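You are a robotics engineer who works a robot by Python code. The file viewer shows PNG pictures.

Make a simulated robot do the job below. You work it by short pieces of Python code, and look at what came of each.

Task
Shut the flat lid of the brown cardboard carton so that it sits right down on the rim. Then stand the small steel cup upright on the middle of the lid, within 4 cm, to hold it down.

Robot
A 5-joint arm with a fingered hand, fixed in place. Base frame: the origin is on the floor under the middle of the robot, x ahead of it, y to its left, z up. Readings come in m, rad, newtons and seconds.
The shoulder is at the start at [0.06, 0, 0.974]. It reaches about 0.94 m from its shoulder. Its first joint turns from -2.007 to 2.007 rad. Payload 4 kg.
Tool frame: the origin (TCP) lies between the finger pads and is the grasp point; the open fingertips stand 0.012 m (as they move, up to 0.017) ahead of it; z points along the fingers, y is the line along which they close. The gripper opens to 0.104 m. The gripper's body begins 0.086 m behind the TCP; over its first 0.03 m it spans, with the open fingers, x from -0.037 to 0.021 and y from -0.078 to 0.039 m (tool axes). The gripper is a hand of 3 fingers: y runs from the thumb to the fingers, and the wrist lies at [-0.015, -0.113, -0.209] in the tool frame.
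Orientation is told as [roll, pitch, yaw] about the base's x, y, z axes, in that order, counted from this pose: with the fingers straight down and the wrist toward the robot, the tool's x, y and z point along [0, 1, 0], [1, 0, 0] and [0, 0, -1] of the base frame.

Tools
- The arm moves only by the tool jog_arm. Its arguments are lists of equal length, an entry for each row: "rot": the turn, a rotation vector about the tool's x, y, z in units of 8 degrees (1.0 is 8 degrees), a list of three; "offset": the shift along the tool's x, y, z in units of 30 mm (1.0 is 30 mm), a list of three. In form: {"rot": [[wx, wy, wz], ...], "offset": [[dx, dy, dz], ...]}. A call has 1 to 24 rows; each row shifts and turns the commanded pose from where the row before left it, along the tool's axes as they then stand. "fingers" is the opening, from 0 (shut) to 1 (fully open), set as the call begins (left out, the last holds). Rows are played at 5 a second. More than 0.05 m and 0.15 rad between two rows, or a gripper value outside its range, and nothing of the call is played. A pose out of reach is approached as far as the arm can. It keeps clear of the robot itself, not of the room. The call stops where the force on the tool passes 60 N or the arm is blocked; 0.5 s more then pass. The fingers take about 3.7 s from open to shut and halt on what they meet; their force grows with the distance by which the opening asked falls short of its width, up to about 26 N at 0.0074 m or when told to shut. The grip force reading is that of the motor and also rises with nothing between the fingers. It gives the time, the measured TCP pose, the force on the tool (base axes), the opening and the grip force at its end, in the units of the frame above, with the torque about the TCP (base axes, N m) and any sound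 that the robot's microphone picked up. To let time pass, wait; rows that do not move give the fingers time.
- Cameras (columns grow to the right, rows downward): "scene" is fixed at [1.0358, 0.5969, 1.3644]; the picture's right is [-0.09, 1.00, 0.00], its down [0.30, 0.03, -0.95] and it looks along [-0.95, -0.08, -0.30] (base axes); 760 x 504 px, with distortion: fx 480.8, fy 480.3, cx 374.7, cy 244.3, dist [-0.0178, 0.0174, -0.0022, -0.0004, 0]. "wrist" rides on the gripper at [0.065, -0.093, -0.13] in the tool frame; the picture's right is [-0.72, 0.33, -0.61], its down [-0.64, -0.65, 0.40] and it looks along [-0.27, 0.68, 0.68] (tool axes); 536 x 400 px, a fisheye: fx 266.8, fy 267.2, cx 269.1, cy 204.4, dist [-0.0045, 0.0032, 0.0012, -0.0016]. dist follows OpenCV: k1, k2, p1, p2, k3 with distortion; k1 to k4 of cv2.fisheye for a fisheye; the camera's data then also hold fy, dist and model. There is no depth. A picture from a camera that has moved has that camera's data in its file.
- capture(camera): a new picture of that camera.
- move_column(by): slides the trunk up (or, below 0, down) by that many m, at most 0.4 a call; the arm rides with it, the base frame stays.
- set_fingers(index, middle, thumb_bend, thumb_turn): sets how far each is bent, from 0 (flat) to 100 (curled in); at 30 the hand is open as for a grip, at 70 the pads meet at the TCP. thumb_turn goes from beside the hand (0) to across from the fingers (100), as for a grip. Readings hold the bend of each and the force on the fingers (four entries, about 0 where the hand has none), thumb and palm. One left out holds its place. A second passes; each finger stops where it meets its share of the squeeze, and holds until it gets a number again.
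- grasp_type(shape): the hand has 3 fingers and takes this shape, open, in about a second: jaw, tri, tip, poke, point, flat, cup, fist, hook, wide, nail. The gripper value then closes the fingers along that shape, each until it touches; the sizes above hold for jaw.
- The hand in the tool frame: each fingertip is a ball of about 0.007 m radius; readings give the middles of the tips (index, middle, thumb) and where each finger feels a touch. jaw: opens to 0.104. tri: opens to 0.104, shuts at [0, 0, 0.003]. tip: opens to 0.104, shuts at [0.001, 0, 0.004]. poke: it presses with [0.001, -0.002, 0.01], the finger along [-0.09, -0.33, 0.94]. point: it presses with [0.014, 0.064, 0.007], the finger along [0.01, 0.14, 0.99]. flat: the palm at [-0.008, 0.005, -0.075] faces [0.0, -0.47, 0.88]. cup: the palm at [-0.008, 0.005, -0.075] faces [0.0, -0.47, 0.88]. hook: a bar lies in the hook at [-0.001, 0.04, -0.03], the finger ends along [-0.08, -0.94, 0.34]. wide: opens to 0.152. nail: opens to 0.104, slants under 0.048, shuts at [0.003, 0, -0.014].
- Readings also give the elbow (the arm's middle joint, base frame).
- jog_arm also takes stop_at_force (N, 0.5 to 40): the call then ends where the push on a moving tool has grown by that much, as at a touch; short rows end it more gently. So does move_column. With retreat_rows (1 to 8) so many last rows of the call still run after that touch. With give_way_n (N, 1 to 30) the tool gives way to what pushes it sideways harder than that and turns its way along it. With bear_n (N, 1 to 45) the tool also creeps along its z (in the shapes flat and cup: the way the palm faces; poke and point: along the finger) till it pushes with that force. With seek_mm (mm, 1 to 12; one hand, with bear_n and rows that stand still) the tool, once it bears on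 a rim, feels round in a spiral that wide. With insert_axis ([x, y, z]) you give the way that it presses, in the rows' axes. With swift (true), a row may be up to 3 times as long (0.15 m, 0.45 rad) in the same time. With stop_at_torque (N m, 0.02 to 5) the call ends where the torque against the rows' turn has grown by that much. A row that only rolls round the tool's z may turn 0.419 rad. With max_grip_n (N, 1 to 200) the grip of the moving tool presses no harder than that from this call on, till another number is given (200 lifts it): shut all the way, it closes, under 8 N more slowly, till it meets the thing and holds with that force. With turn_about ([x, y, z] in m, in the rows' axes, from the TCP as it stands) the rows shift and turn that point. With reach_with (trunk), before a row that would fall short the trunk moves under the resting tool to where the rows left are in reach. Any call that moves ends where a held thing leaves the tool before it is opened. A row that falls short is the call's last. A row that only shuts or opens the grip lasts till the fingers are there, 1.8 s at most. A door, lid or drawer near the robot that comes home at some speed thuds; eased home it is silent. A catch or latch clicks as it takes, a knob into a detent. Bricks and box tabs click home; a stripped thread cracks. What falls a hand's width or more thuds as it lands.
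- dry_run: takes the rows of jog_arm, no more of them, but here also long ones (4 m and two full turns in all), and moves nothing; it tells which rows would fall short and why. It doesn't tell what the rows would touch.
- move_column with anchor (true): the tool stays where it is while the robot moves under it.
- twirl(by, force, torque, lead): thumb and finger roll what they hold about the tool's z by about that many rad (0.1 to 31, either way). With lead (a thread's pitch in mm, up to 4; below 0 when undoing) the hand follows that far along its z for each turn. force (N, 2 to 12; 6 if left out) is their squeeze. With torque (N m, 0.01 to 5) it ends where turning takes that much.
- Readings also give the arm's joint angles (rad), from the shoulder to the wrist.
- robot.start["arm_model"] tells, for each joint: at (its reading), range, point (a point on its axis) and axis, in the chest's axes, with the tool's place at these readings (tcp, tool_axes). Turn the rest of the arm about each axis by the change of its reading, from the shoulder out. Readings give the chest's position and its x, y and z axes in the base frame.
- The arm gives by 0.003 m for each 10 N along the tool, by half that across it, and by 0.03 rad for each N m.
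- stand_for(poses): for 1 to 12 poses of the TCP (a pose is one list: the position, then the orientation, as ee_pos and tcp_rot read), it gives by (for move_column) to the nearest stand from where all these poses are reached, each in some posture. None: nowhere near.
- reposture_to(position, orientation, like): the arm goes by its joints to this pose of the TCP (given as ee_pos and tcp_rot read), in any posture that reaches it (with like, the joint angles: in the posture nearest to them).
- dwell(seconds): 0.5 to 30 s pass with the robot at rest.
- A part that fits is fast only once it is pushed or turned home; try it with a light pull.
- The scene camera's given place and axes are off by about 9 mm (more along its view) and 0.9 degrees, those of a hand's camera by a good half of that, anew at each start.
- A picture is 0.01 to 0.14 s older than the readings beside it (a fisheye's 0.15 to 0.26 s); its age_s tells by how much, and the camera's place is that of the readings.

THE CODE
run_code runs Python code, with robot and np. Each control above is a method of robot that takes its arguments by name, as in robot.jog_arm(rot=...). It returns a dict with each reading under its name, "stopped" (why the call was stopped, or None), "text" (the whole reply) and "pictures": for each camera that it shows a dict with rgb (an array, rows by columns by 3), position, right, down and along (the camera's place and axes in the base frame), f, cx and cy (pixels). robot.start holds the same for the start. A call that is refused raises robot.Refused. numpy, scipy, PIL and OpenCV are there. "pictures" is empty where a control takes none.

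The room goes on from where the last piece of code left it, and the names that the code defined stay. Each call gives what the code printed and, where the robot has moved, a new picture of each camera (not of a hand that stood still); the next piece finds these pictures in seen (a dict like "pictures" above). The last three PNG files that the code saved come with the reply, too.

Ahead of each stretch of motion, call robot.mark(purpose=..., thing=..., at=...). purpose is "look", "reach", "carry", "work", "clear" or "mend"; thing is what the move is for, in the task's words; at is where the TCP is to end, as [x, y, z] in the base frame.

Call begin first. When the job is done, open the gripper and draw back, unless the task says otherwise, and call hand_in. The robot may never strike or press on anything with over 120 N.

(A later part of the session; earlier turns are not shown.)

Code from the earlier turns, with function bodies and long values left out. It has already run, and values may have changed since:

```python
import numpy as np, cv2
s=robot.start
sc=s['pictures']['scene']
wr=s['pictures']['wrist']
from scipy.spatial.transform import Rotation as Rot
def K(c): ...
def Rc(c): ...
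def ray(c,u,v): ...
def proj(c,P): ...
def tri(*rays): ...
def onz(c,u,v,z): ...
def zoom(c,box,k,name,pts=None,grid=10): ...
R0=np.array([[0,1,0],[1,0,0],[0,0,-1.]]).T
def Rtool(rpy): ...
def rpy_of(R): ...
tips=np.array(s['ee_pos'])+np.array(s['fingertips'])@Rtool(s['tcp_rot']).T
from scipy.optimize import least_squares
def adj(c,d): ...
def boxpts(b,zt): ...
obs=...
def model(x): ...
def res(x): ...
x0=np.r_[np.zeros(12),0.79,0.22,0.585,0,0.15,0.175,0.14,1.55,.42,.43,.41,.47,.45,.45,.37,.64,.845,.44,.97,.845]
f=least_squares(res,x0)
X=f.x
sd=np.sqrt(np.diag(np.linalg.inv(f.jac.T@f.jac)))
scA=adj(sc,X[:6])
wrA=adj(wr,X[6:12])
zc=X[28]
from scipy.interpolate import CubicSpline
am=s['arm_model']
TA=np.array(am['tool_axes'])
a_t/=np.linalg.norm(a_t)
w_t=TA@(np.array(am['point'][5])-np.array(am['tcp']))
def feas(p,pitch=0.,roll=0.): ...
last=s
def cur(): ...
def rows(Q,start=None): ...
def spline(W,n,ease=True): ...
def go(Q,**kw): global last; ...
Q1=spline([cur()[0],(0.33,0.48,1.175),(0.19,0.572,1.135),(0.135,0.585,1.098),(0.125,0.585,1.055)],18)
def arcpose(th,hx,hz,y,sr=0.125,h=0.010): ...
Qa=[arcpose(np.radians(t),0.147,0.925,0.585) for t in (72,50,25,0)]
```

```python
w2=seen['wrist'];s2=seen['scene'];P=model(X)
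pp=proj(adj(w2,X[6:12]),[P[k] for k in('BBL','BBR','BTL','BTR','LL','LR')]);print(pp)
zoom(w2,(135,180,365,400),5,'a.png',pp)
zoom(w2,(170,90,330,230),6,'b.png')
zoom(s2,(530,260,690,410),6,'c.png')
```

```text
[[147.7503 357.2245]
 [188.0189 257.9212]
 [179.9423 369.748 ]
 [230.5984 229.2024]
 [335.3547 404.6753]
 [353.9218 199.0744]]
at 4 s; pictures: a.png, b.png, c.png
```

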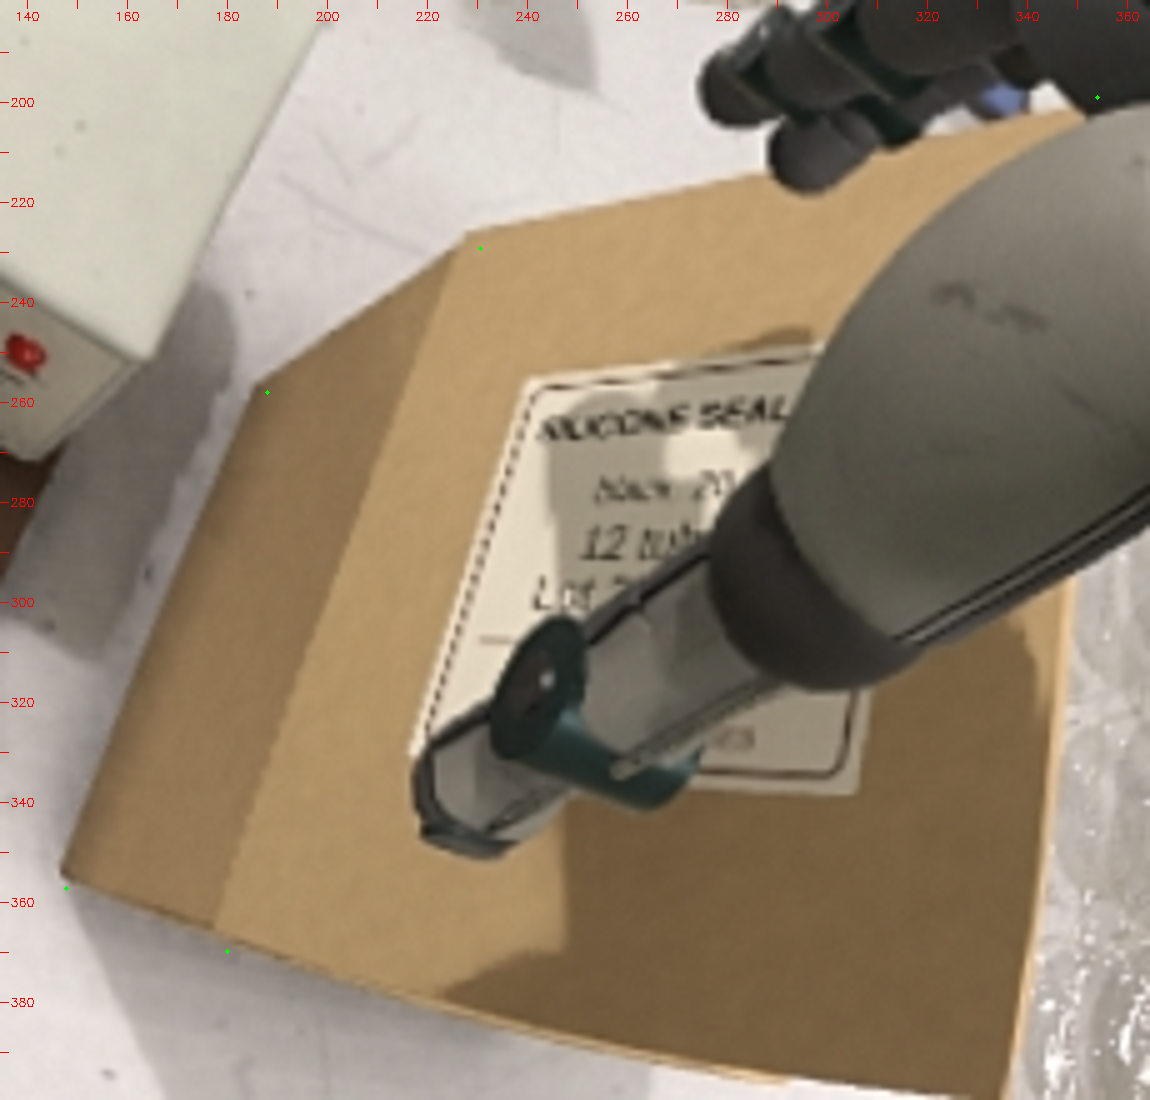

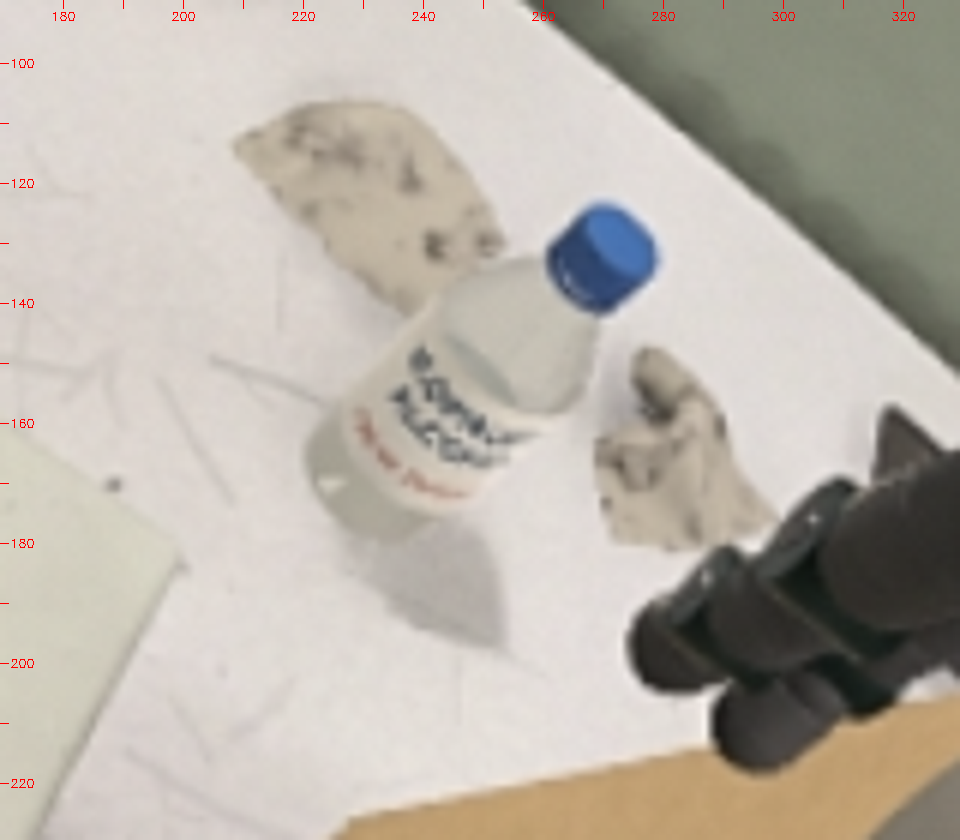

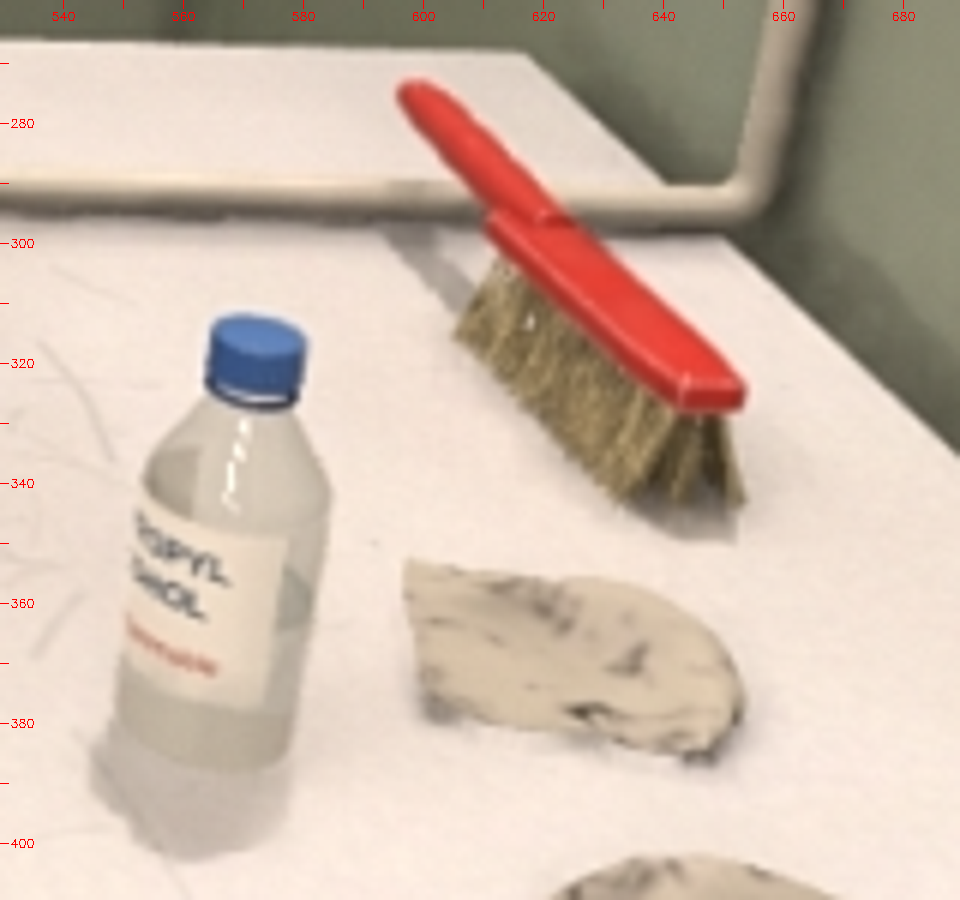

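```python
obs[0][2].update({'bot':(572.6,315.3),'rag':(597,353)})
obs.append((w2,'w',{'BBL':(146.8,354.5),'BBR':(185.7,256.5),'BTL':(177.3,366.3),'BTR':(227.6,227.3),'LL':(335.5,401),'bot':(272.5,129.5),'rag':(208,114)}))
_m=model
def model(x):
    P=_m(x);P['bot']=x[32:35];P['rag']=x[35:38];return P
f=least_squares(res,np.r_[X,.15,.9,.93,.08,1.0,.79]);X=f.x;sd=np.sqrt(np.diag(np.linalg.inv(f.jac.T@f.jac)))
print(X[:12]);print(X[12:20],sd[12:20]);print(f.fun.round(1));P=model(X)
for k,v in P.items():print(k,v)
scA=adj(sc,X[:6]);wrA=adj(wr,X[6:12])
p,R=cur();wj=p+R@w_t
zoom(s2,(310,105,470,265),6,'a.png',proj(scA,[wj,wj+R@[-0.03,0,0],wj+R@[-0.045,0,0],w2['position']]+list(p+np.array(last['fingertips'])@R.T)))
zoom(sc,(160,60,240,120),10,'b.png',proj(scA,[wr['position']]))
```

```text
[ 0.0025  0.0024  0.006  -0.016   0.0003  0.0052  0.0002 -0.002  -0.0043
 -0.0021  0.0028  0.0033]
[0.7793 0.2235 0.5907 0.0004 0.1586 0.1771 0.143  1.2389] [0.002  0.0011 0.0011 0.0035 0.0006 0.0008 0.0012 0.0078]
[ 0.5  0.5  0.7 -1.8  0.   0.6  0.1 -0.7 -1.4 -0.3  0.5  0.6  0.5  0.8
  0.2  0.7  0.5 -0.9 -1.1 -0.7  0.4  0.3  0.6  0.3 -0.7  0.   0.3  0.3
  0.2 -0.5 -0.  -0.2 -0.2  0.2 -0.2 -0.5 -0.5 -1.   0.1 -0.1 -0.4  0.5
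 -0.   0.  -0.1 -0.9 -0.1  0.3  0.   0.4 -0.1  0.5  0.5  0.1  0.1 -0.1
 -0.2 -0.3 -0.6 -0.1 -0.4  0.5  0.1 -0.5  0.1  0.4 -1.2  0.7  0.8 -0.4
  0.   0.2  0.5  0.  -0.1 -0.1  0.3 -0.6  0.  -0. ]
FBL [0.3028 0.5021 0.7793]
FTL [0.3028 0.5021 0.9223]
FBR [0.3027 0.6792 0.7793]
FTR [0.3027 0.6792 0.9223]
BBL [0.1442 0.5021 0.7793]
BTL [0.1442 0.5021 0.9223]
BBR [0.1441 0.6792 0.7793]
BTR [0.1441 0.6792 0.9223]
LL [0.1959 0.5021 1.0742]
LR [0.1958 0.6792 1.0742]
A [0.4179 0.4279 0.7793]
B [0.4064 0.4602 0.7793]
cap [0.4522 0.4521 0.7833]
cup [0.372  0.644  0.8324]
stamp [0.4431 0.9711 0.8384]
t0 [0.507  0.3423 1.1994]
t1 [0.5174 0.3278 1.1986]
t2 [0.4135 0.2699 1.2   ]
bot [0.1516 0.9107 0.9261]
rag [0.038  1.017  0.7777]
at 4 s; pictures: a.png, b.png
```

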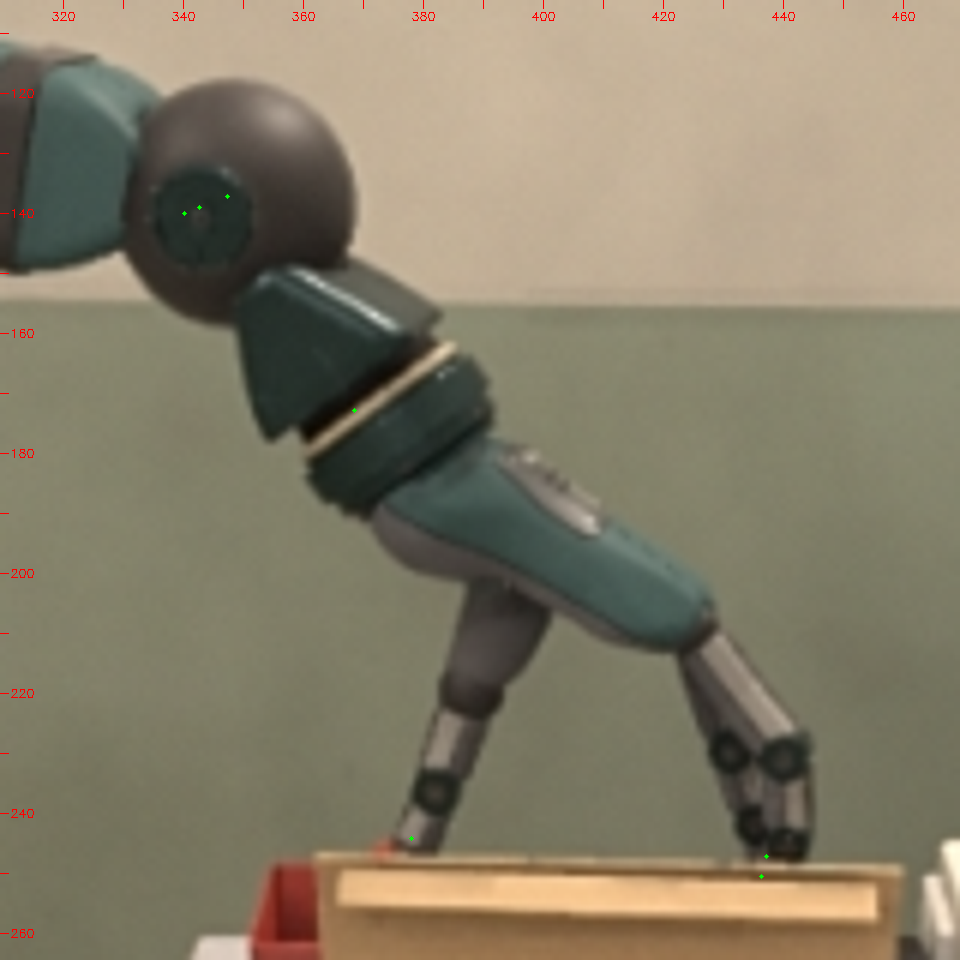

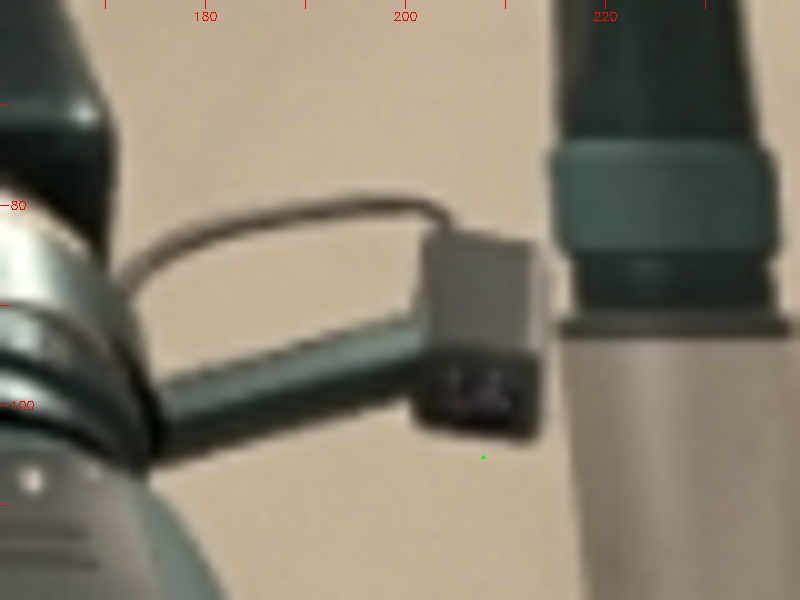

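```python
hx,hz=0.1442,0.9223
W=[cur()[0]]+[arcpose(np.radians(t),hx,hz,0.588,sr=0.13) for t in (71,58,45,32,20,8)]
Q2=spline(W,15);print(Q2[:,:3])
robot.mark(purpose="work",thing="flat lid of the brown cardboard carton",at=arcpose(0,hx,hz,0.588,sr=0.13).tolist())
r=go(Q2)
```

```text
[[0.1286 0.5844 1.0562]
 [0.1351 0.5856 1.0557]
 [0.1443 0.5869 1.0546]
 [0.1556 0.588  1.0523]
 [0.1684 0.5883 1.0479]
 [0.182  0.588  1.0409]
 [0.1952 0.5879 1.0318]
 [0.2073 0.588  1.0209]
 [0.2177 0.588  1.0087]
 [0.2262 0.588  0.9961]
 [0.2325 0.588  0.984 ]
 [0.2367 0.588  0.9732]
 [0.2394 0.588  0.9643]
 [0.2411 0.588  0.9579]
 [0.2421 0.588  0.9543]]
t: 7.3
ee_pos: [0.2419, 0.5888, 0.9537]
tcp_rot: [-0.006, 0.006, 1.255]
force: [1.0, -0.1, -0.1]
torque: [0.0, -0.04, 0.01]
opening: 0.1038
gripper_force: 0.1
shape: jaw
bend: [30.0, 30.0, 30.0, 97.0]
finger forces: [0.0, 0.0, 0.0, 0.1, 0.1, 0.1]
fingertips: [[0.0065, 0.0585, 0.0033], [-0.0113, 0.0588, 0.004], [0.0001, -0.0596, 0.0027]]
joint angles: [-1.248, 0.394, 0.0, 1.592, 0.0, 0.515, -0.007]
elbow: [0.1109, 0.1565, 1.2737]
joints allow a turn about the tool's z of: [0.0, 0.0]
trunk travel left (down, up): [-0.487, 0.503]
chest position: [0.0004, 0.0004, 0.9748]
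chest axes: [[1.0, 0.0, -0.0001], [0.0, 1.0, -0.0003], [0.0001, 0.0003, 1.0]]
at 7 s; pictures: scene, wrist
```

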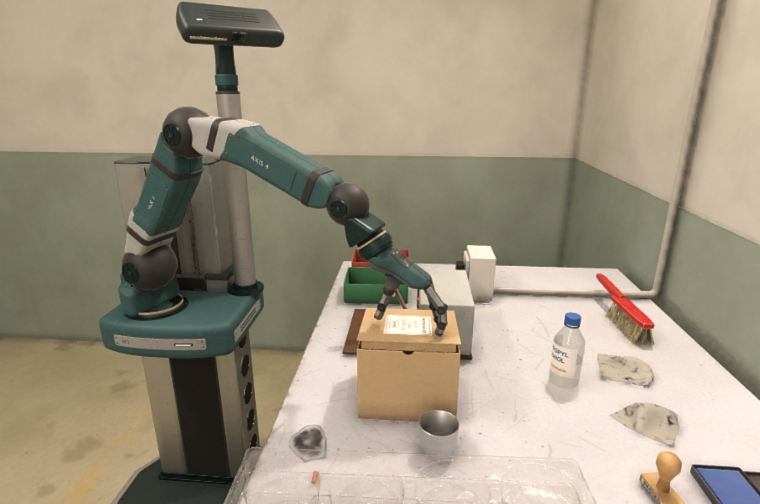

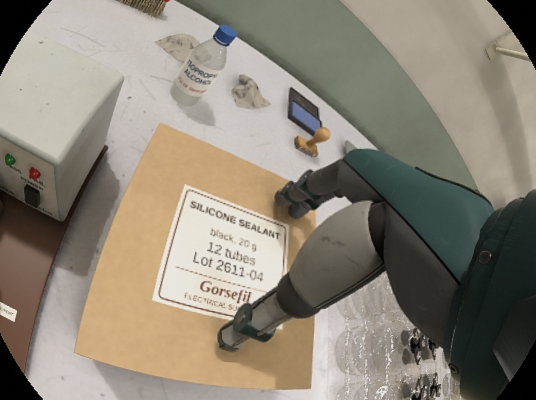

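```python
w3=seen['wrist'];s3=seen['scene']
zoom(s3,(345,290,475,380),9,'a.png')
for ang in (0,4,6,8):
    b=X[13:20].copy();b[6]=np.radians(ang);B=boxpts(b,X[12])
    print(ang,proj(scA,[B['LL'],B['LR']]).ravel(),proj(adj(w3,X[6:12]),[B['LL'],B['BTL'],B['BTR']]).ravel())
```

```text
0 [356.6856 348.2975 459.6732 352.4177] [293.6436 388.1989  71.2104 352.9387 158.0136 123.4681]
4 [356.6041 342.5855 460.0006 346.6227] [303.3013 389.4831  71.2104 352.9387 158.0136 123.4681]
6 [356.5837 339.6369 460.1508 343.6294] [308.1251 390.1168  71.2104 352.9387 158.0136 123.4681]
8 [356.5769 336.6335 460.2916 340.5794] [312.9447 390.7475  71.2104 352.9387 158.0136 123.4681]
at 7 s; pictures: a.png
```

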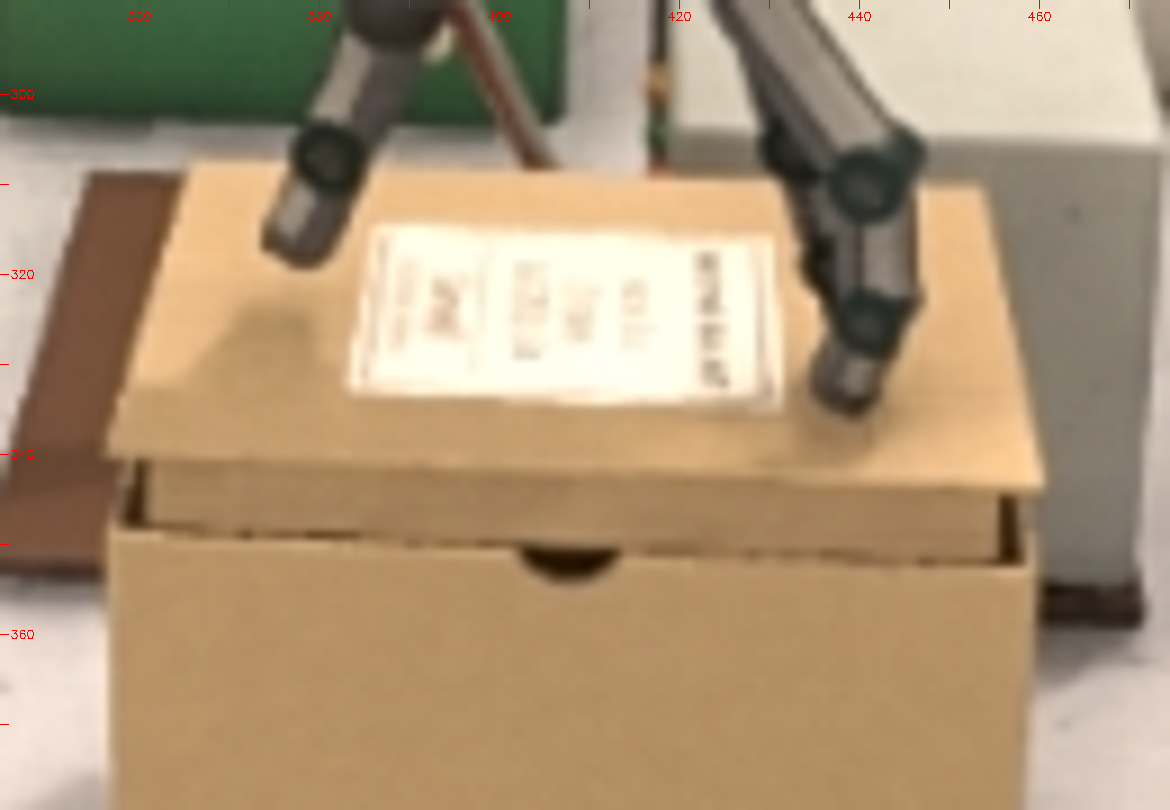

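```python
p=cur()[0]
dz=np.cumsum([0.003]*3+[0.002]*2+[0.0012]*9)
Q3=[p+np.array([0.001*d/dz[-1],0,-d]) for d in dz]
robot.mark(purpose="work",thing="flat lid of the brown cardboard carton",at=[0.243,0.589,0.935])
r=go(Q3,stop_at_force=5)
```

```text
t: 10.0
ee_pos: [0.243, 0.5891, 0.9385]
tcp_rot: [0.0, -0.009, 1.247]
force: [-0.6, -0.4, 1.3]
torque: [0.08, -0.03, 0.0]
opening: 0.1038
gripper_force: 0.1
shape: jaw
bend: [30.0, 30.0, 30.0, 97.0]
finger forces: [0.0, 1.0, 0.0, 0.1, 0.0, 0.0]
fingertips: [[0.0065, 0.0585, 0.0033], [-0.0113, 0.0588, 0.004], [0.0001, -0.0596, 0.0027]]
touch: [-, [-0.0086, 0.0615, 0.0119], -]
joint angles: [-1.246, 0.403, 0.0, 1.632, 0.0, 0.45, 0.0]
elbow: [0.1095, 0.1613, 1.2725]
joints allow a turn about the tool's z of: [0.0, 0.0]
trunk travel left (down, up): [-0.488, 0.502]
chest position: [0.0004, 0.0003, 0.9748]
chest axes: [[1.0, 0.0, 0.0], [0.0, 1.0, -0.0002], [0.0, 0.0002, 1.0]]
heard: thud
stopped in row 11: the force on the tool changed by as much as was asked; the commanded pose now lies on the row's line, as far along as the tool got
at 10 s; pictures: scene, wrist
```

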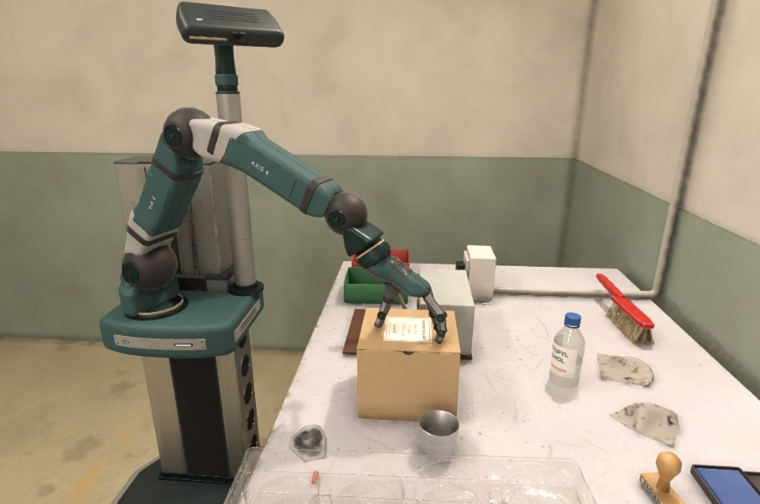

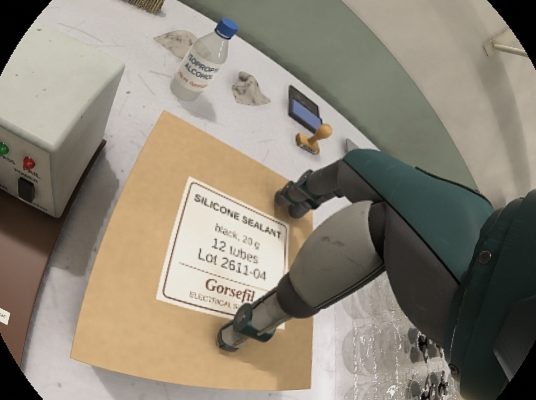

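```python
w4=seen['wrist'];s4=seen['scene']
zoom(s4,(345,290,475,380),9,'a.png')
p,R=cur();print('touch',p+R@[-0.0086,0.0615,0.0119])
cup=P['cup']
for pitch,roll in [(0,0),(5,0),(8,0),(10,0),(5,10),(5,-10),(3,15)]:
    g=np.array([cup[0],cup[1],0.818]);R=feas(g,np.radians(pitch),np.radians(roll))
    print(pitch,roll,'y',R[:,1],'z',R[:,2],'cam',g+R@[0.065,-0.093,-0.13],'body',g+R@[0.021,-0.078,-0.086],'thumb',g+R@[0,-0.06,0.003],'mid',g+R@[-0.011,0.059,0.004])
th=np.linspace(0,2*np.pi,24,endpoint=False)
ring=lambda c,r,z:np.stack([c[0]+r*np.cos(th),c[1]+r*np.sin(th),z+0*th],1)
pts=np.r_[ring(cup,0.0325,cup[2]),ring(cup,0.030,X[12])]
zoom(s4,(405,395,475,470),12,'b.png',proj(scA,pts))
zoom(wr,(30,130,100,195),12,'c.png',proj(wrA,pts))
```

```text
touch [0.2708 0.6448 0.9272]
0 0 y [0.4547 0.8906 0.    ] z [ 0.  0. -1.] cam [0.2718 0.5908 0.948 ] body [0.3178 0.5841 0.904 ] thumb [0.3447 0.5906 0.815 ] mid [0.4086 0.6916 0.814 ]
5 0 y [ 0.453   0.8872 -0.0872] z [-0.0396 -0.0776 -0.9962] cam [0.2771 0.6012 0.9556] body [0.3213 0.591  0.9105] thumb [0.3447 0.5906 0.8202] mid [0.4083 0.6911 0.8089]
8 0 y [ 0.4503  0.882  -0.1392] z [-0.0633 -0.124  -0.9903] cam [0.2804 0.6077 0.9597] body [0.3236 0.5954 0.914 ] thumb [0.3447 0.5907 0.8234] mid [0.4081 0.6906 0.8058]
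10 0 y [ 0.4478  0.8771 -0.1736] z [-0.079  -0.1547 -0.9848] cam [0.2827 0.6121 0.9622] body [0.3251 0.5985 0.9162] thumb [0.3448 0.5909 0.8255] mid [0.4079 0.6902 0.8038]
5 10 y [ 0.5785  0.8103 -0.0936] z [-0.1294 -0.0221 -0.9913] cam [0.2826 0.6096 0.9616] body [0.321  0.595  0.9125] thumb [0.3369 0.5953 0.8206] mid [0.4144 0.6853 0.8075]
5 -10 y [ 0.3164  0.944  -0.0936] z [ 0.058  -0.1177 -0.9913] cam [0.2734 0.5916 0.9496] body [0.3224 0.587  0.9086] thumb [0.3531 0.587  0.8206] mid [0.4013 0.6959 0.8095]
3 15 y [ 0.6372  0.7677 -0.0676] z [-0.1543  0.0412 -0.9872] cam [0.2837 0.6088 0.962 ] body [0.3197 0.594  0.9112] thumb [0.3333 0.5981 0.8191] mid [0.4172 0.6824 0.8085]
at 10 s; pictures: a.png, b.png, c.png
```

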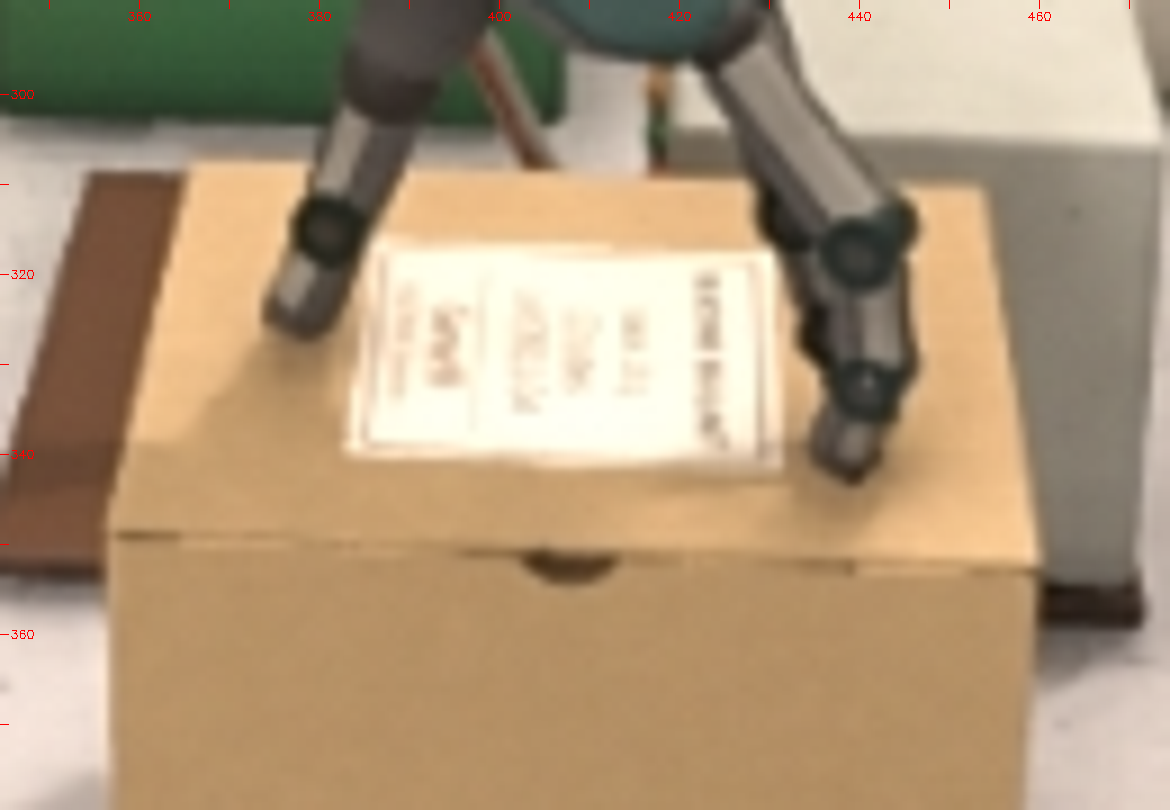

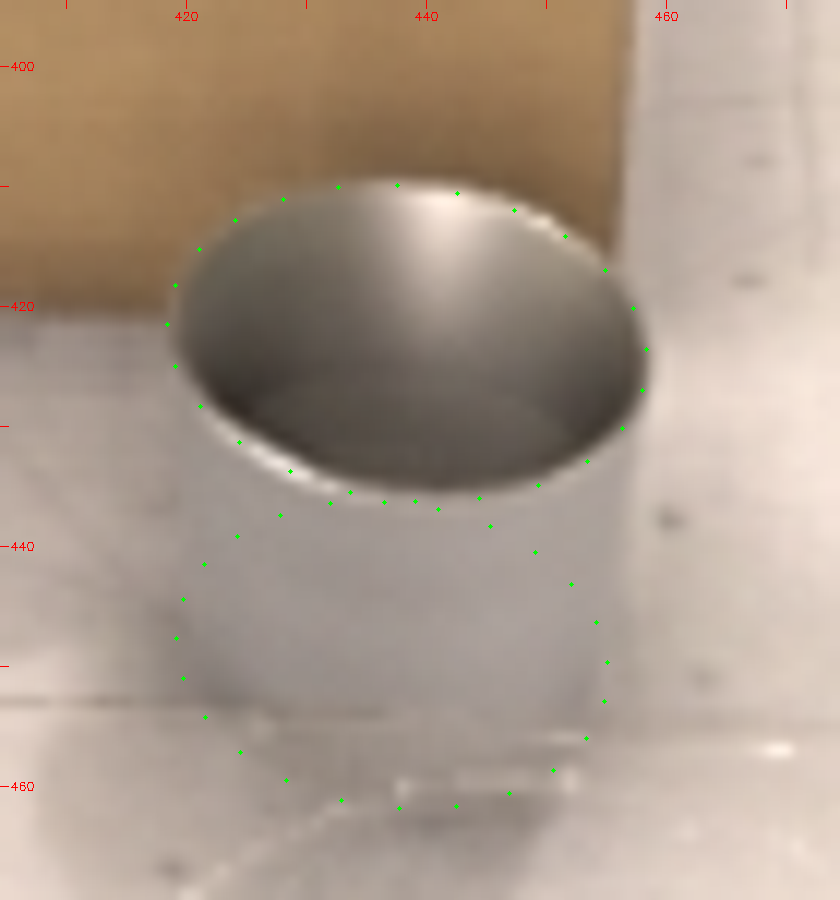

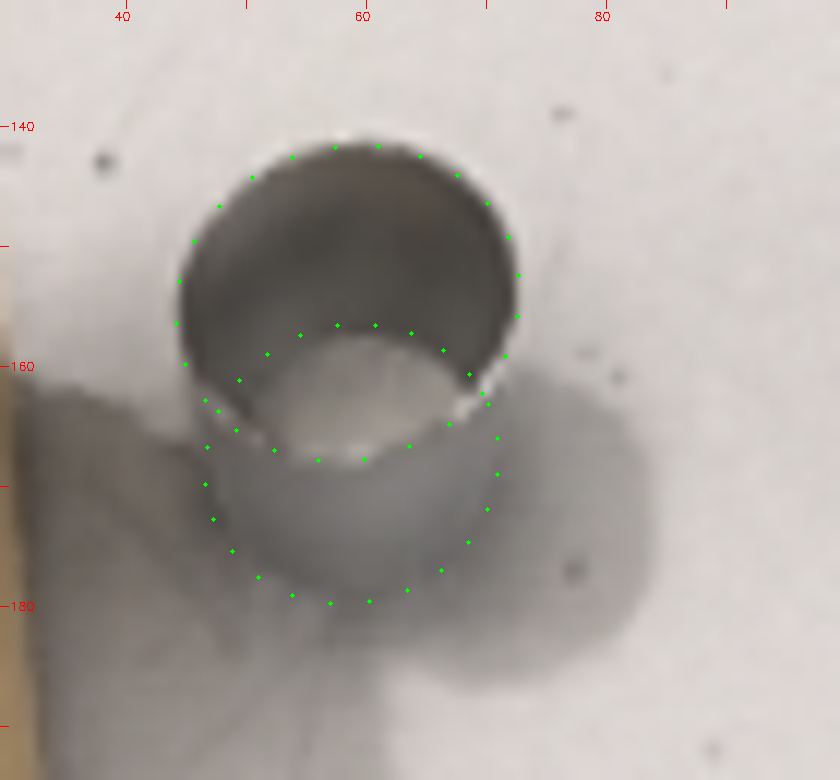

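```python
pg=np.radians(3)
G=np.array([0.3715,0.6445,0.820])
p=cur()[0]
Q4=spline([p,(0.249,0.592,0.962,0.2*pg),(0.30,0.614,0.982,0.6*pg),(0.358,0.639,0.966,0.9*pg),(0.3715,0.6445,0.925,pg)],12);print(Q4[:,:3])
print(robot.dry_run(**rows(list(Q4)+[np.r_[G,pg]]))['text'])
robot.mark(purpose="reach",thing="small steel cup",at=G.tolist())
r=go(Q4,fingers=0.9)
```

```text
[[0.2439 0.5896 0.9446]
 [0.2463 0.5908 0.9553]
 [0.2529 0.5937 0.9675]
 [0.2673 0.6    0.9767]
 [0.2888 0.6092 0.9812]
 [0.3134 0.6198 0.9822]
 [0.3362 0.6296 0.9792]
 [0.3534 0.637  0.9708]
 [0.3632 0.6412 0.9572]
 [0.368  0.6431 0.9426]
 [0.3704 0.6441 0.9312]
 [0.3715 0.6445 0.925 ]]
every row is in reach
fingertips at the last pose, as now bent (base frame): [[0.391, 0.698, 0.812], [0.407, 0.691, 0.811], [0.343, 0.591, 0.82]]
t: 12.8
ee_pos: [0.3712, 0.6433, 0.9258]
tcp_rot: [0.001, 0.061, 1.094]
force: [-0.1, -0.7, 0.3]
torque: [-0.04, 0.0, 0.02]
opening: 0.0935
gripper_force: 0.1
shape: jaw
bend: [34.0, 34.0, 33.0, 98.0]
finger forces: [0.1, 0.0, 0.0, 0.1, 0.0, 0.0]
fingertips: [[0.006, 0.0541, 0.0036], [-0.0111, 0.054, 0.0044], [-0.0001, -0.0548, 0.0032]]
joint angles: [-1.1, 0.764, 0.0, 1.061, 0.0, 0.731, 0.003]
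elbow: [0.1812, 0.2335, 1.1932]
joints allow a turn about the tool's z of: [0.0, 0.0]
trunk travel left (down, up): [-0.488, 0.502]
chest position: [0.0004, 0.0004, 0.9748]
chest axes: [[1.0, 0.0, 0.0], [0.0, 1.0, -0.0003], [0.0, 0.0003, 1.0]]
at 13 s; pictures: scene, wrist
```

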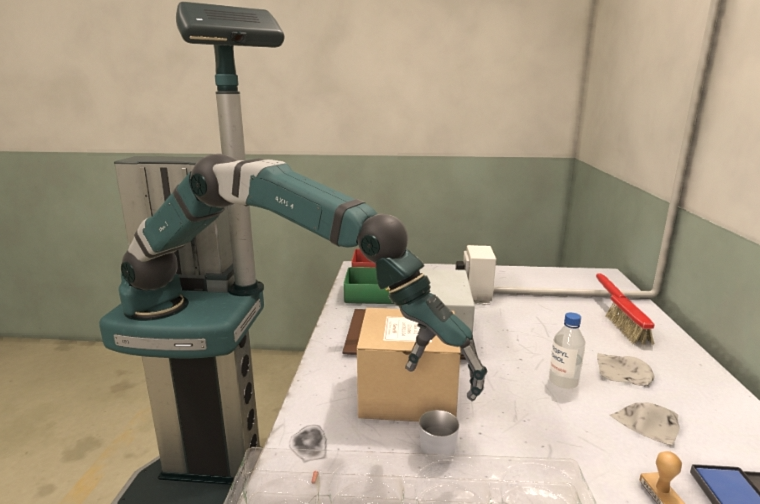

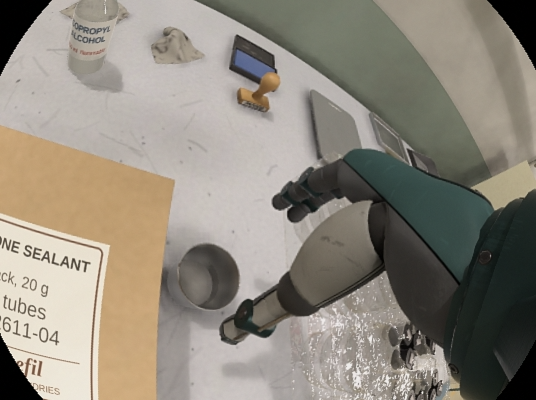

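```python
w5=seen['wrist'];s5=seen['scene'];w5A=adj(w5,X[6:12])
zoom(w5,(150,165,300,330),6,'a.png',proj(w5A,np.r_[pts,[P['FTR']+[0,0,0.003]]]))
p,R=cur()
zoom(s5,(345,290,505,470),6,'b.png',proj(scA,p+np.array(last['fingertips'])@R.T))
print(tri(ray(w5A,209,277),ray(scA,438.5,422.5),ray(wrA,58.6,154.6)))
```

```text
(array([0.3718, 0.6448, 0.8321]), [0.0012, 0.0006, 0.0009])
at 13 s; pictures: a.png, b.png
```

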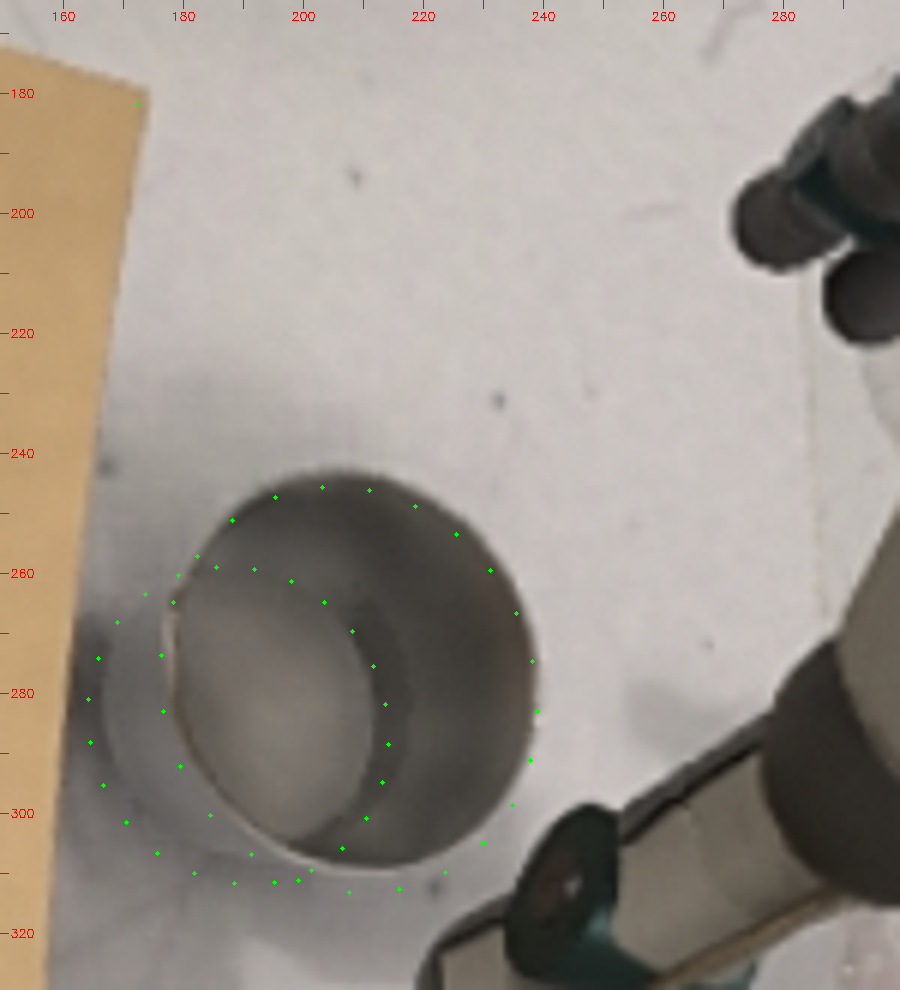

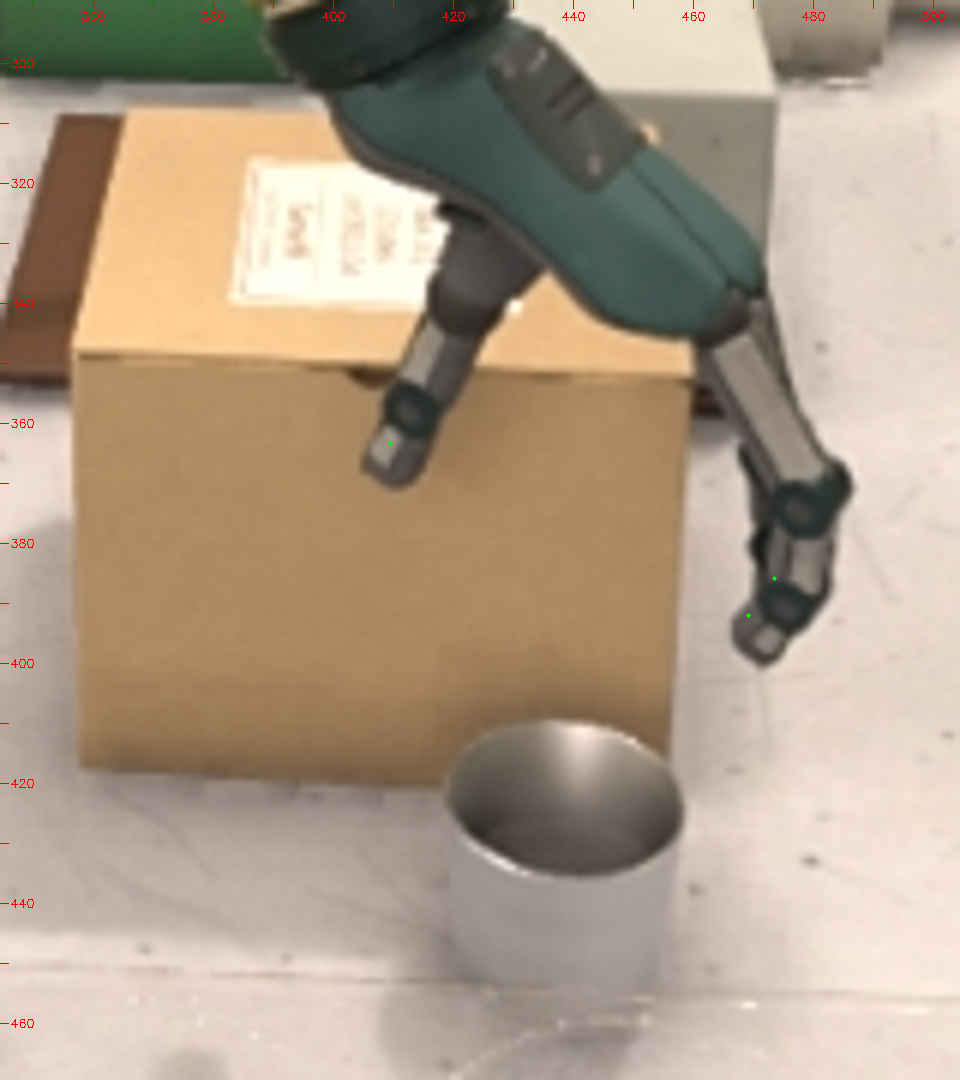

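```python
G=np.array([0.3713,0.6455,0.822])
Q5=spline([np.r_[cur()[0],0.061],np.r_[G,0.061]],7)
r=go(Q5)
if r['stopped'] is None and max(r['finger forces'])<0.8 and np.linalg.norm(r['force'])<4:
    last=robot.jog_arm(rot=[[0,0,0]],offset=[[0,0,0]],fingers=0,max_grip_n=9);print(last['text'])
```

```text
t: 14.6
ee_pos: [0.3704, 0.647, 0.8202]
tcp_rot: [0.001, 0.062, 1.097]
force: [0.1, -1.3, 0.3]
torque: [0.02, 0.02, 0.03]
opening: 0.0935
gripper_force: 0.0
shape: jaw
bend: [34.0, 34.0, 33.0, 98.0]
finger forces: [0.0, 0.0, 0.1, 0.1, 0.1, 0.1]
fingertips: [[0.0064, 0.0532, 0.0046], [-0.0111, 0.054, 0.0044], [-0.0001, -0.0548, 0.0032]]
joint angles: [-1.101, 0.873, 0.0, 1.169, 0.0, 0.515, 0.005]
elbow: [0.1869, 0.2548, 1.1647]
joints allow a turn about the tool's z of: [0.0, 0.0]
trunk travel left (down, up): [-0.488, 0.502]
chest position: [0.0004, 0.0005, 0.9748]
chest axes: [[1.0, 0.0, 0.0], [0.0, 1.0, -0.0004], [0.0, 0.0004, 1.0]]
t: 17.1
ee_pos: [0.3705, 0.647, 0.8206]
tcp_rot: [0.003, 0.061, 1.098]
force: [-0.8, -0.2, -0.3]
mean force: [0.02, 0.05, -0.02]
torque: [0.02, -0.01, -0.01]
opening: 0.0554
gripper_force: 9.0
shape: jaw
bend: [51.0, 52.0, 46.0, 100.0]
finger forces: [6.0, 2.6, 0.0, 0.0, 8.5, 0.1]
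fingertips: [[0.006, 0.0319, 0.0034], [-0.0103, 0.0309, 0.0041], [-0.0001, -0.0402, 0.0037]]
touch: [[0.0053, 0.0268, 0.0038], [-0.0092, 0.0262, 0.0039], [-0.0004, -0.035, 0.0001]]
joint angles: [-1.101, 0.873, 0.0, 1.171, 0.0, 0.513, 0.005]
elbow: [0.1869, 0.2548, 1.1647]
joints allow a turn about the tool's z of: [0.0, 0.0]
trunk travel left (down, up): [-0.488, 0.502]
chest position: [0.0004, 0.0004, 0.9748]
chest axes: [[1.0, 0.0, 0.0], [0.0, 1.0, -0.0003], [0.0, 0.0003, 1.0]]
at 17 s; pictures: scene, wrist
```

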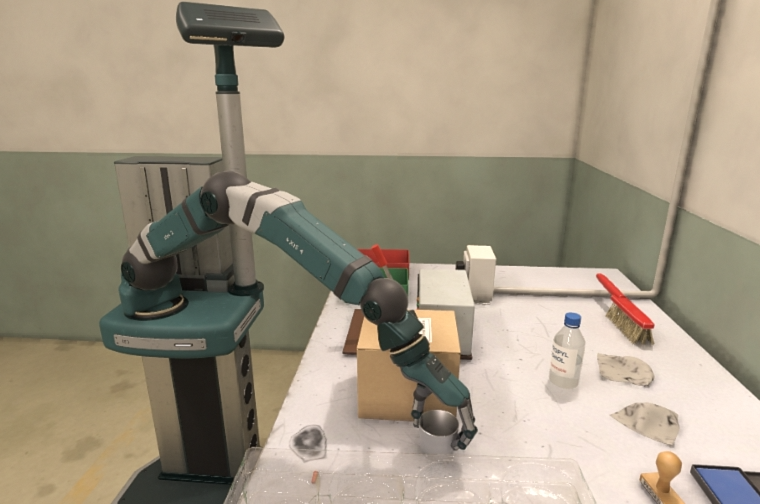

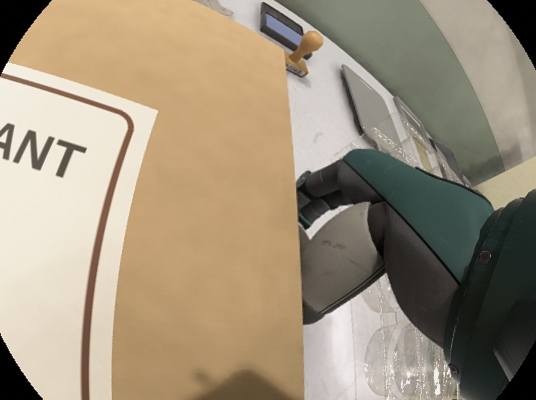

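```python
s6=seen['scene'];zoom(s6,(395,375,495,470),10,'a.png',proj(scA,pts))
pG,RG=cur();cup_t=np.array([0,-0.0043,0.002])
mid=np.array([0.2238,0.5915]);T=np.r_[mid,pG[2]+0.1455]
for _ in range(3): T[:2]=mid-(feas(T,0.061)@cup_t)[:2]
print(T)
W=[pG,(0.372,0.647,0.89),(0.366,0.644,0.97),(0.32,0.629,1.012),(0.255,0.606,1.010),(T[0],T[1],T[2]+0.016)]
Q6=spline([np.r_[w,0.061] for w in W],20);print(Q6[:,:3]);print(robot.dry_run(**rows(Q6))['text'])
```

```text
[0.2251 0.5957 0.9661]
[[0.3705 0.647  0.8254]
 [0.3706 0.647  0.8333]
 [0.3706 0.6469 0.8442]
 [0.3708 0.6469 0.858 ]
 [0.3713 0.6469 0.8746]
 [0.3722 0.647  0.8938]
 [0.3734 0.6471 0.9152]
 [0.3733 0.6467 0.9378]
 [0.3696 0.6452 0.9602]
 [0.3599 0.642  0.9808]
 [0.344  0.6369 0.9979]
 [0.3243 0.6305 1.0102]
 [0.3032 0.6232 1.0169]
 [0.2829 0.616  1.0181]
 [0.2654 0.6097 1.0147]
 [0.2515 0.6048 1.0078]
 [0.2412 0.6012 0.9995]
 [0.2336 0.5986 0.9917]
 [0.2283 0.5968 0.9858]
 [0.2251 0.5957 0.9821]]
every row is in reach
fingertips at the last pose, as now bent (base frame): [[0.228, 0.626, 0.975], [0.245, 0.621, 0.975], [0.214, 0.556, 0.981]]
at 17 s; pictures: scene, wrist, a.png
```

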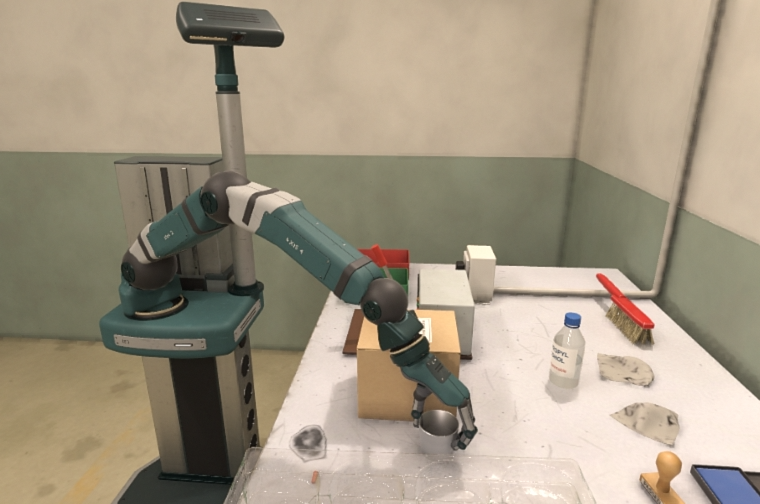

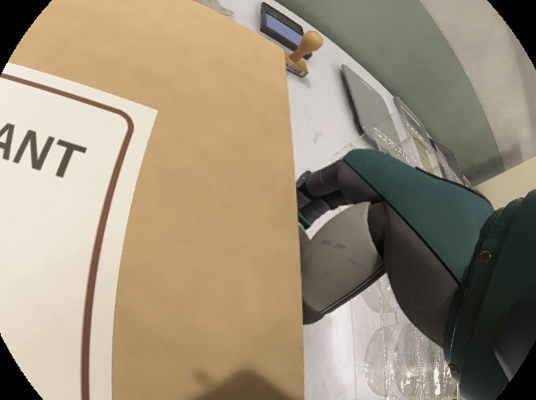

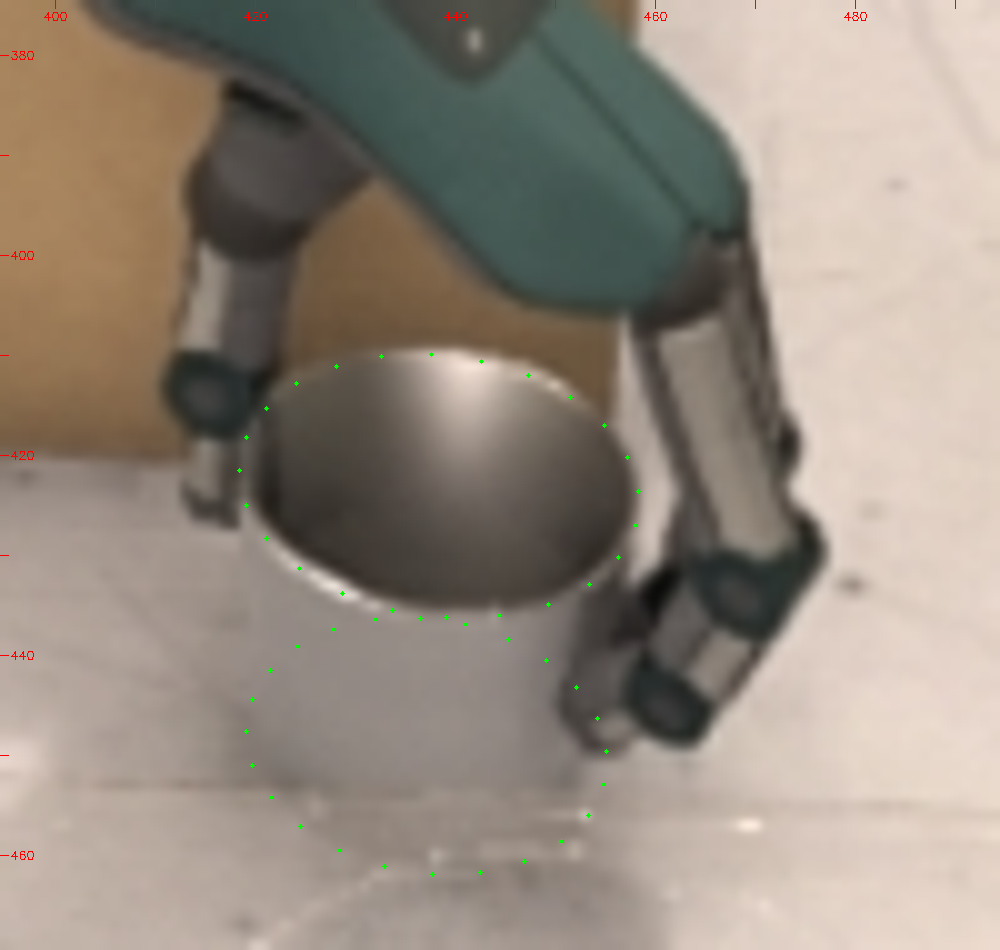

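```python
robot.mark(purpose="carry",thing="small steel cup",at=T.tolist())
r=go(Q6)
```

```text
t: 21.6
ee_pos: [0.2251, 0.5938, 0.9811]
tcp_rot: [0.0, 0.06, 1.272]
force: [-0.4, -0.3, -0.1]
torque: [0.0, 0.01, 0.0]
opening: 0.055
gripper_force: 8.9
shape: jaw
bend: [51.0, 52.0, 46.0, 99.0]
finger forces: [6.1, 2.6, 0.0, 0.0, 8.9, 0.0]
fingertips: [[0.006, 0.0319, 0.0034], [-0.0115, 0.0302, 0.0045], [-0.0001, -0.0402, 0.0037]]
touch: [[0.0065, 0.0281, 0.0043], [-0.0088, 0.0266, 0.0049], [-0.0007, -0.035, -0.0002]]
joint angles: [-1.274, 0.401, 0.0, 1.487, 0.0, 0.665, 0.0]
elbow: [0.1092, 0.1602, 1.2706]
joints allow a turn about the tool's z of: [0.0, 0.0]
trunk travel left (down, up): [-0.488, 0.502]
chest position: [0.0004, 0.0004, 0.9748]
chest axes: [[1.0, 0.0, -0.0001], [0.0, 1.0, -0.0003], [0.0001, 0.0003, 1.0]]
at 22 s; pictures: scene, wrist
```

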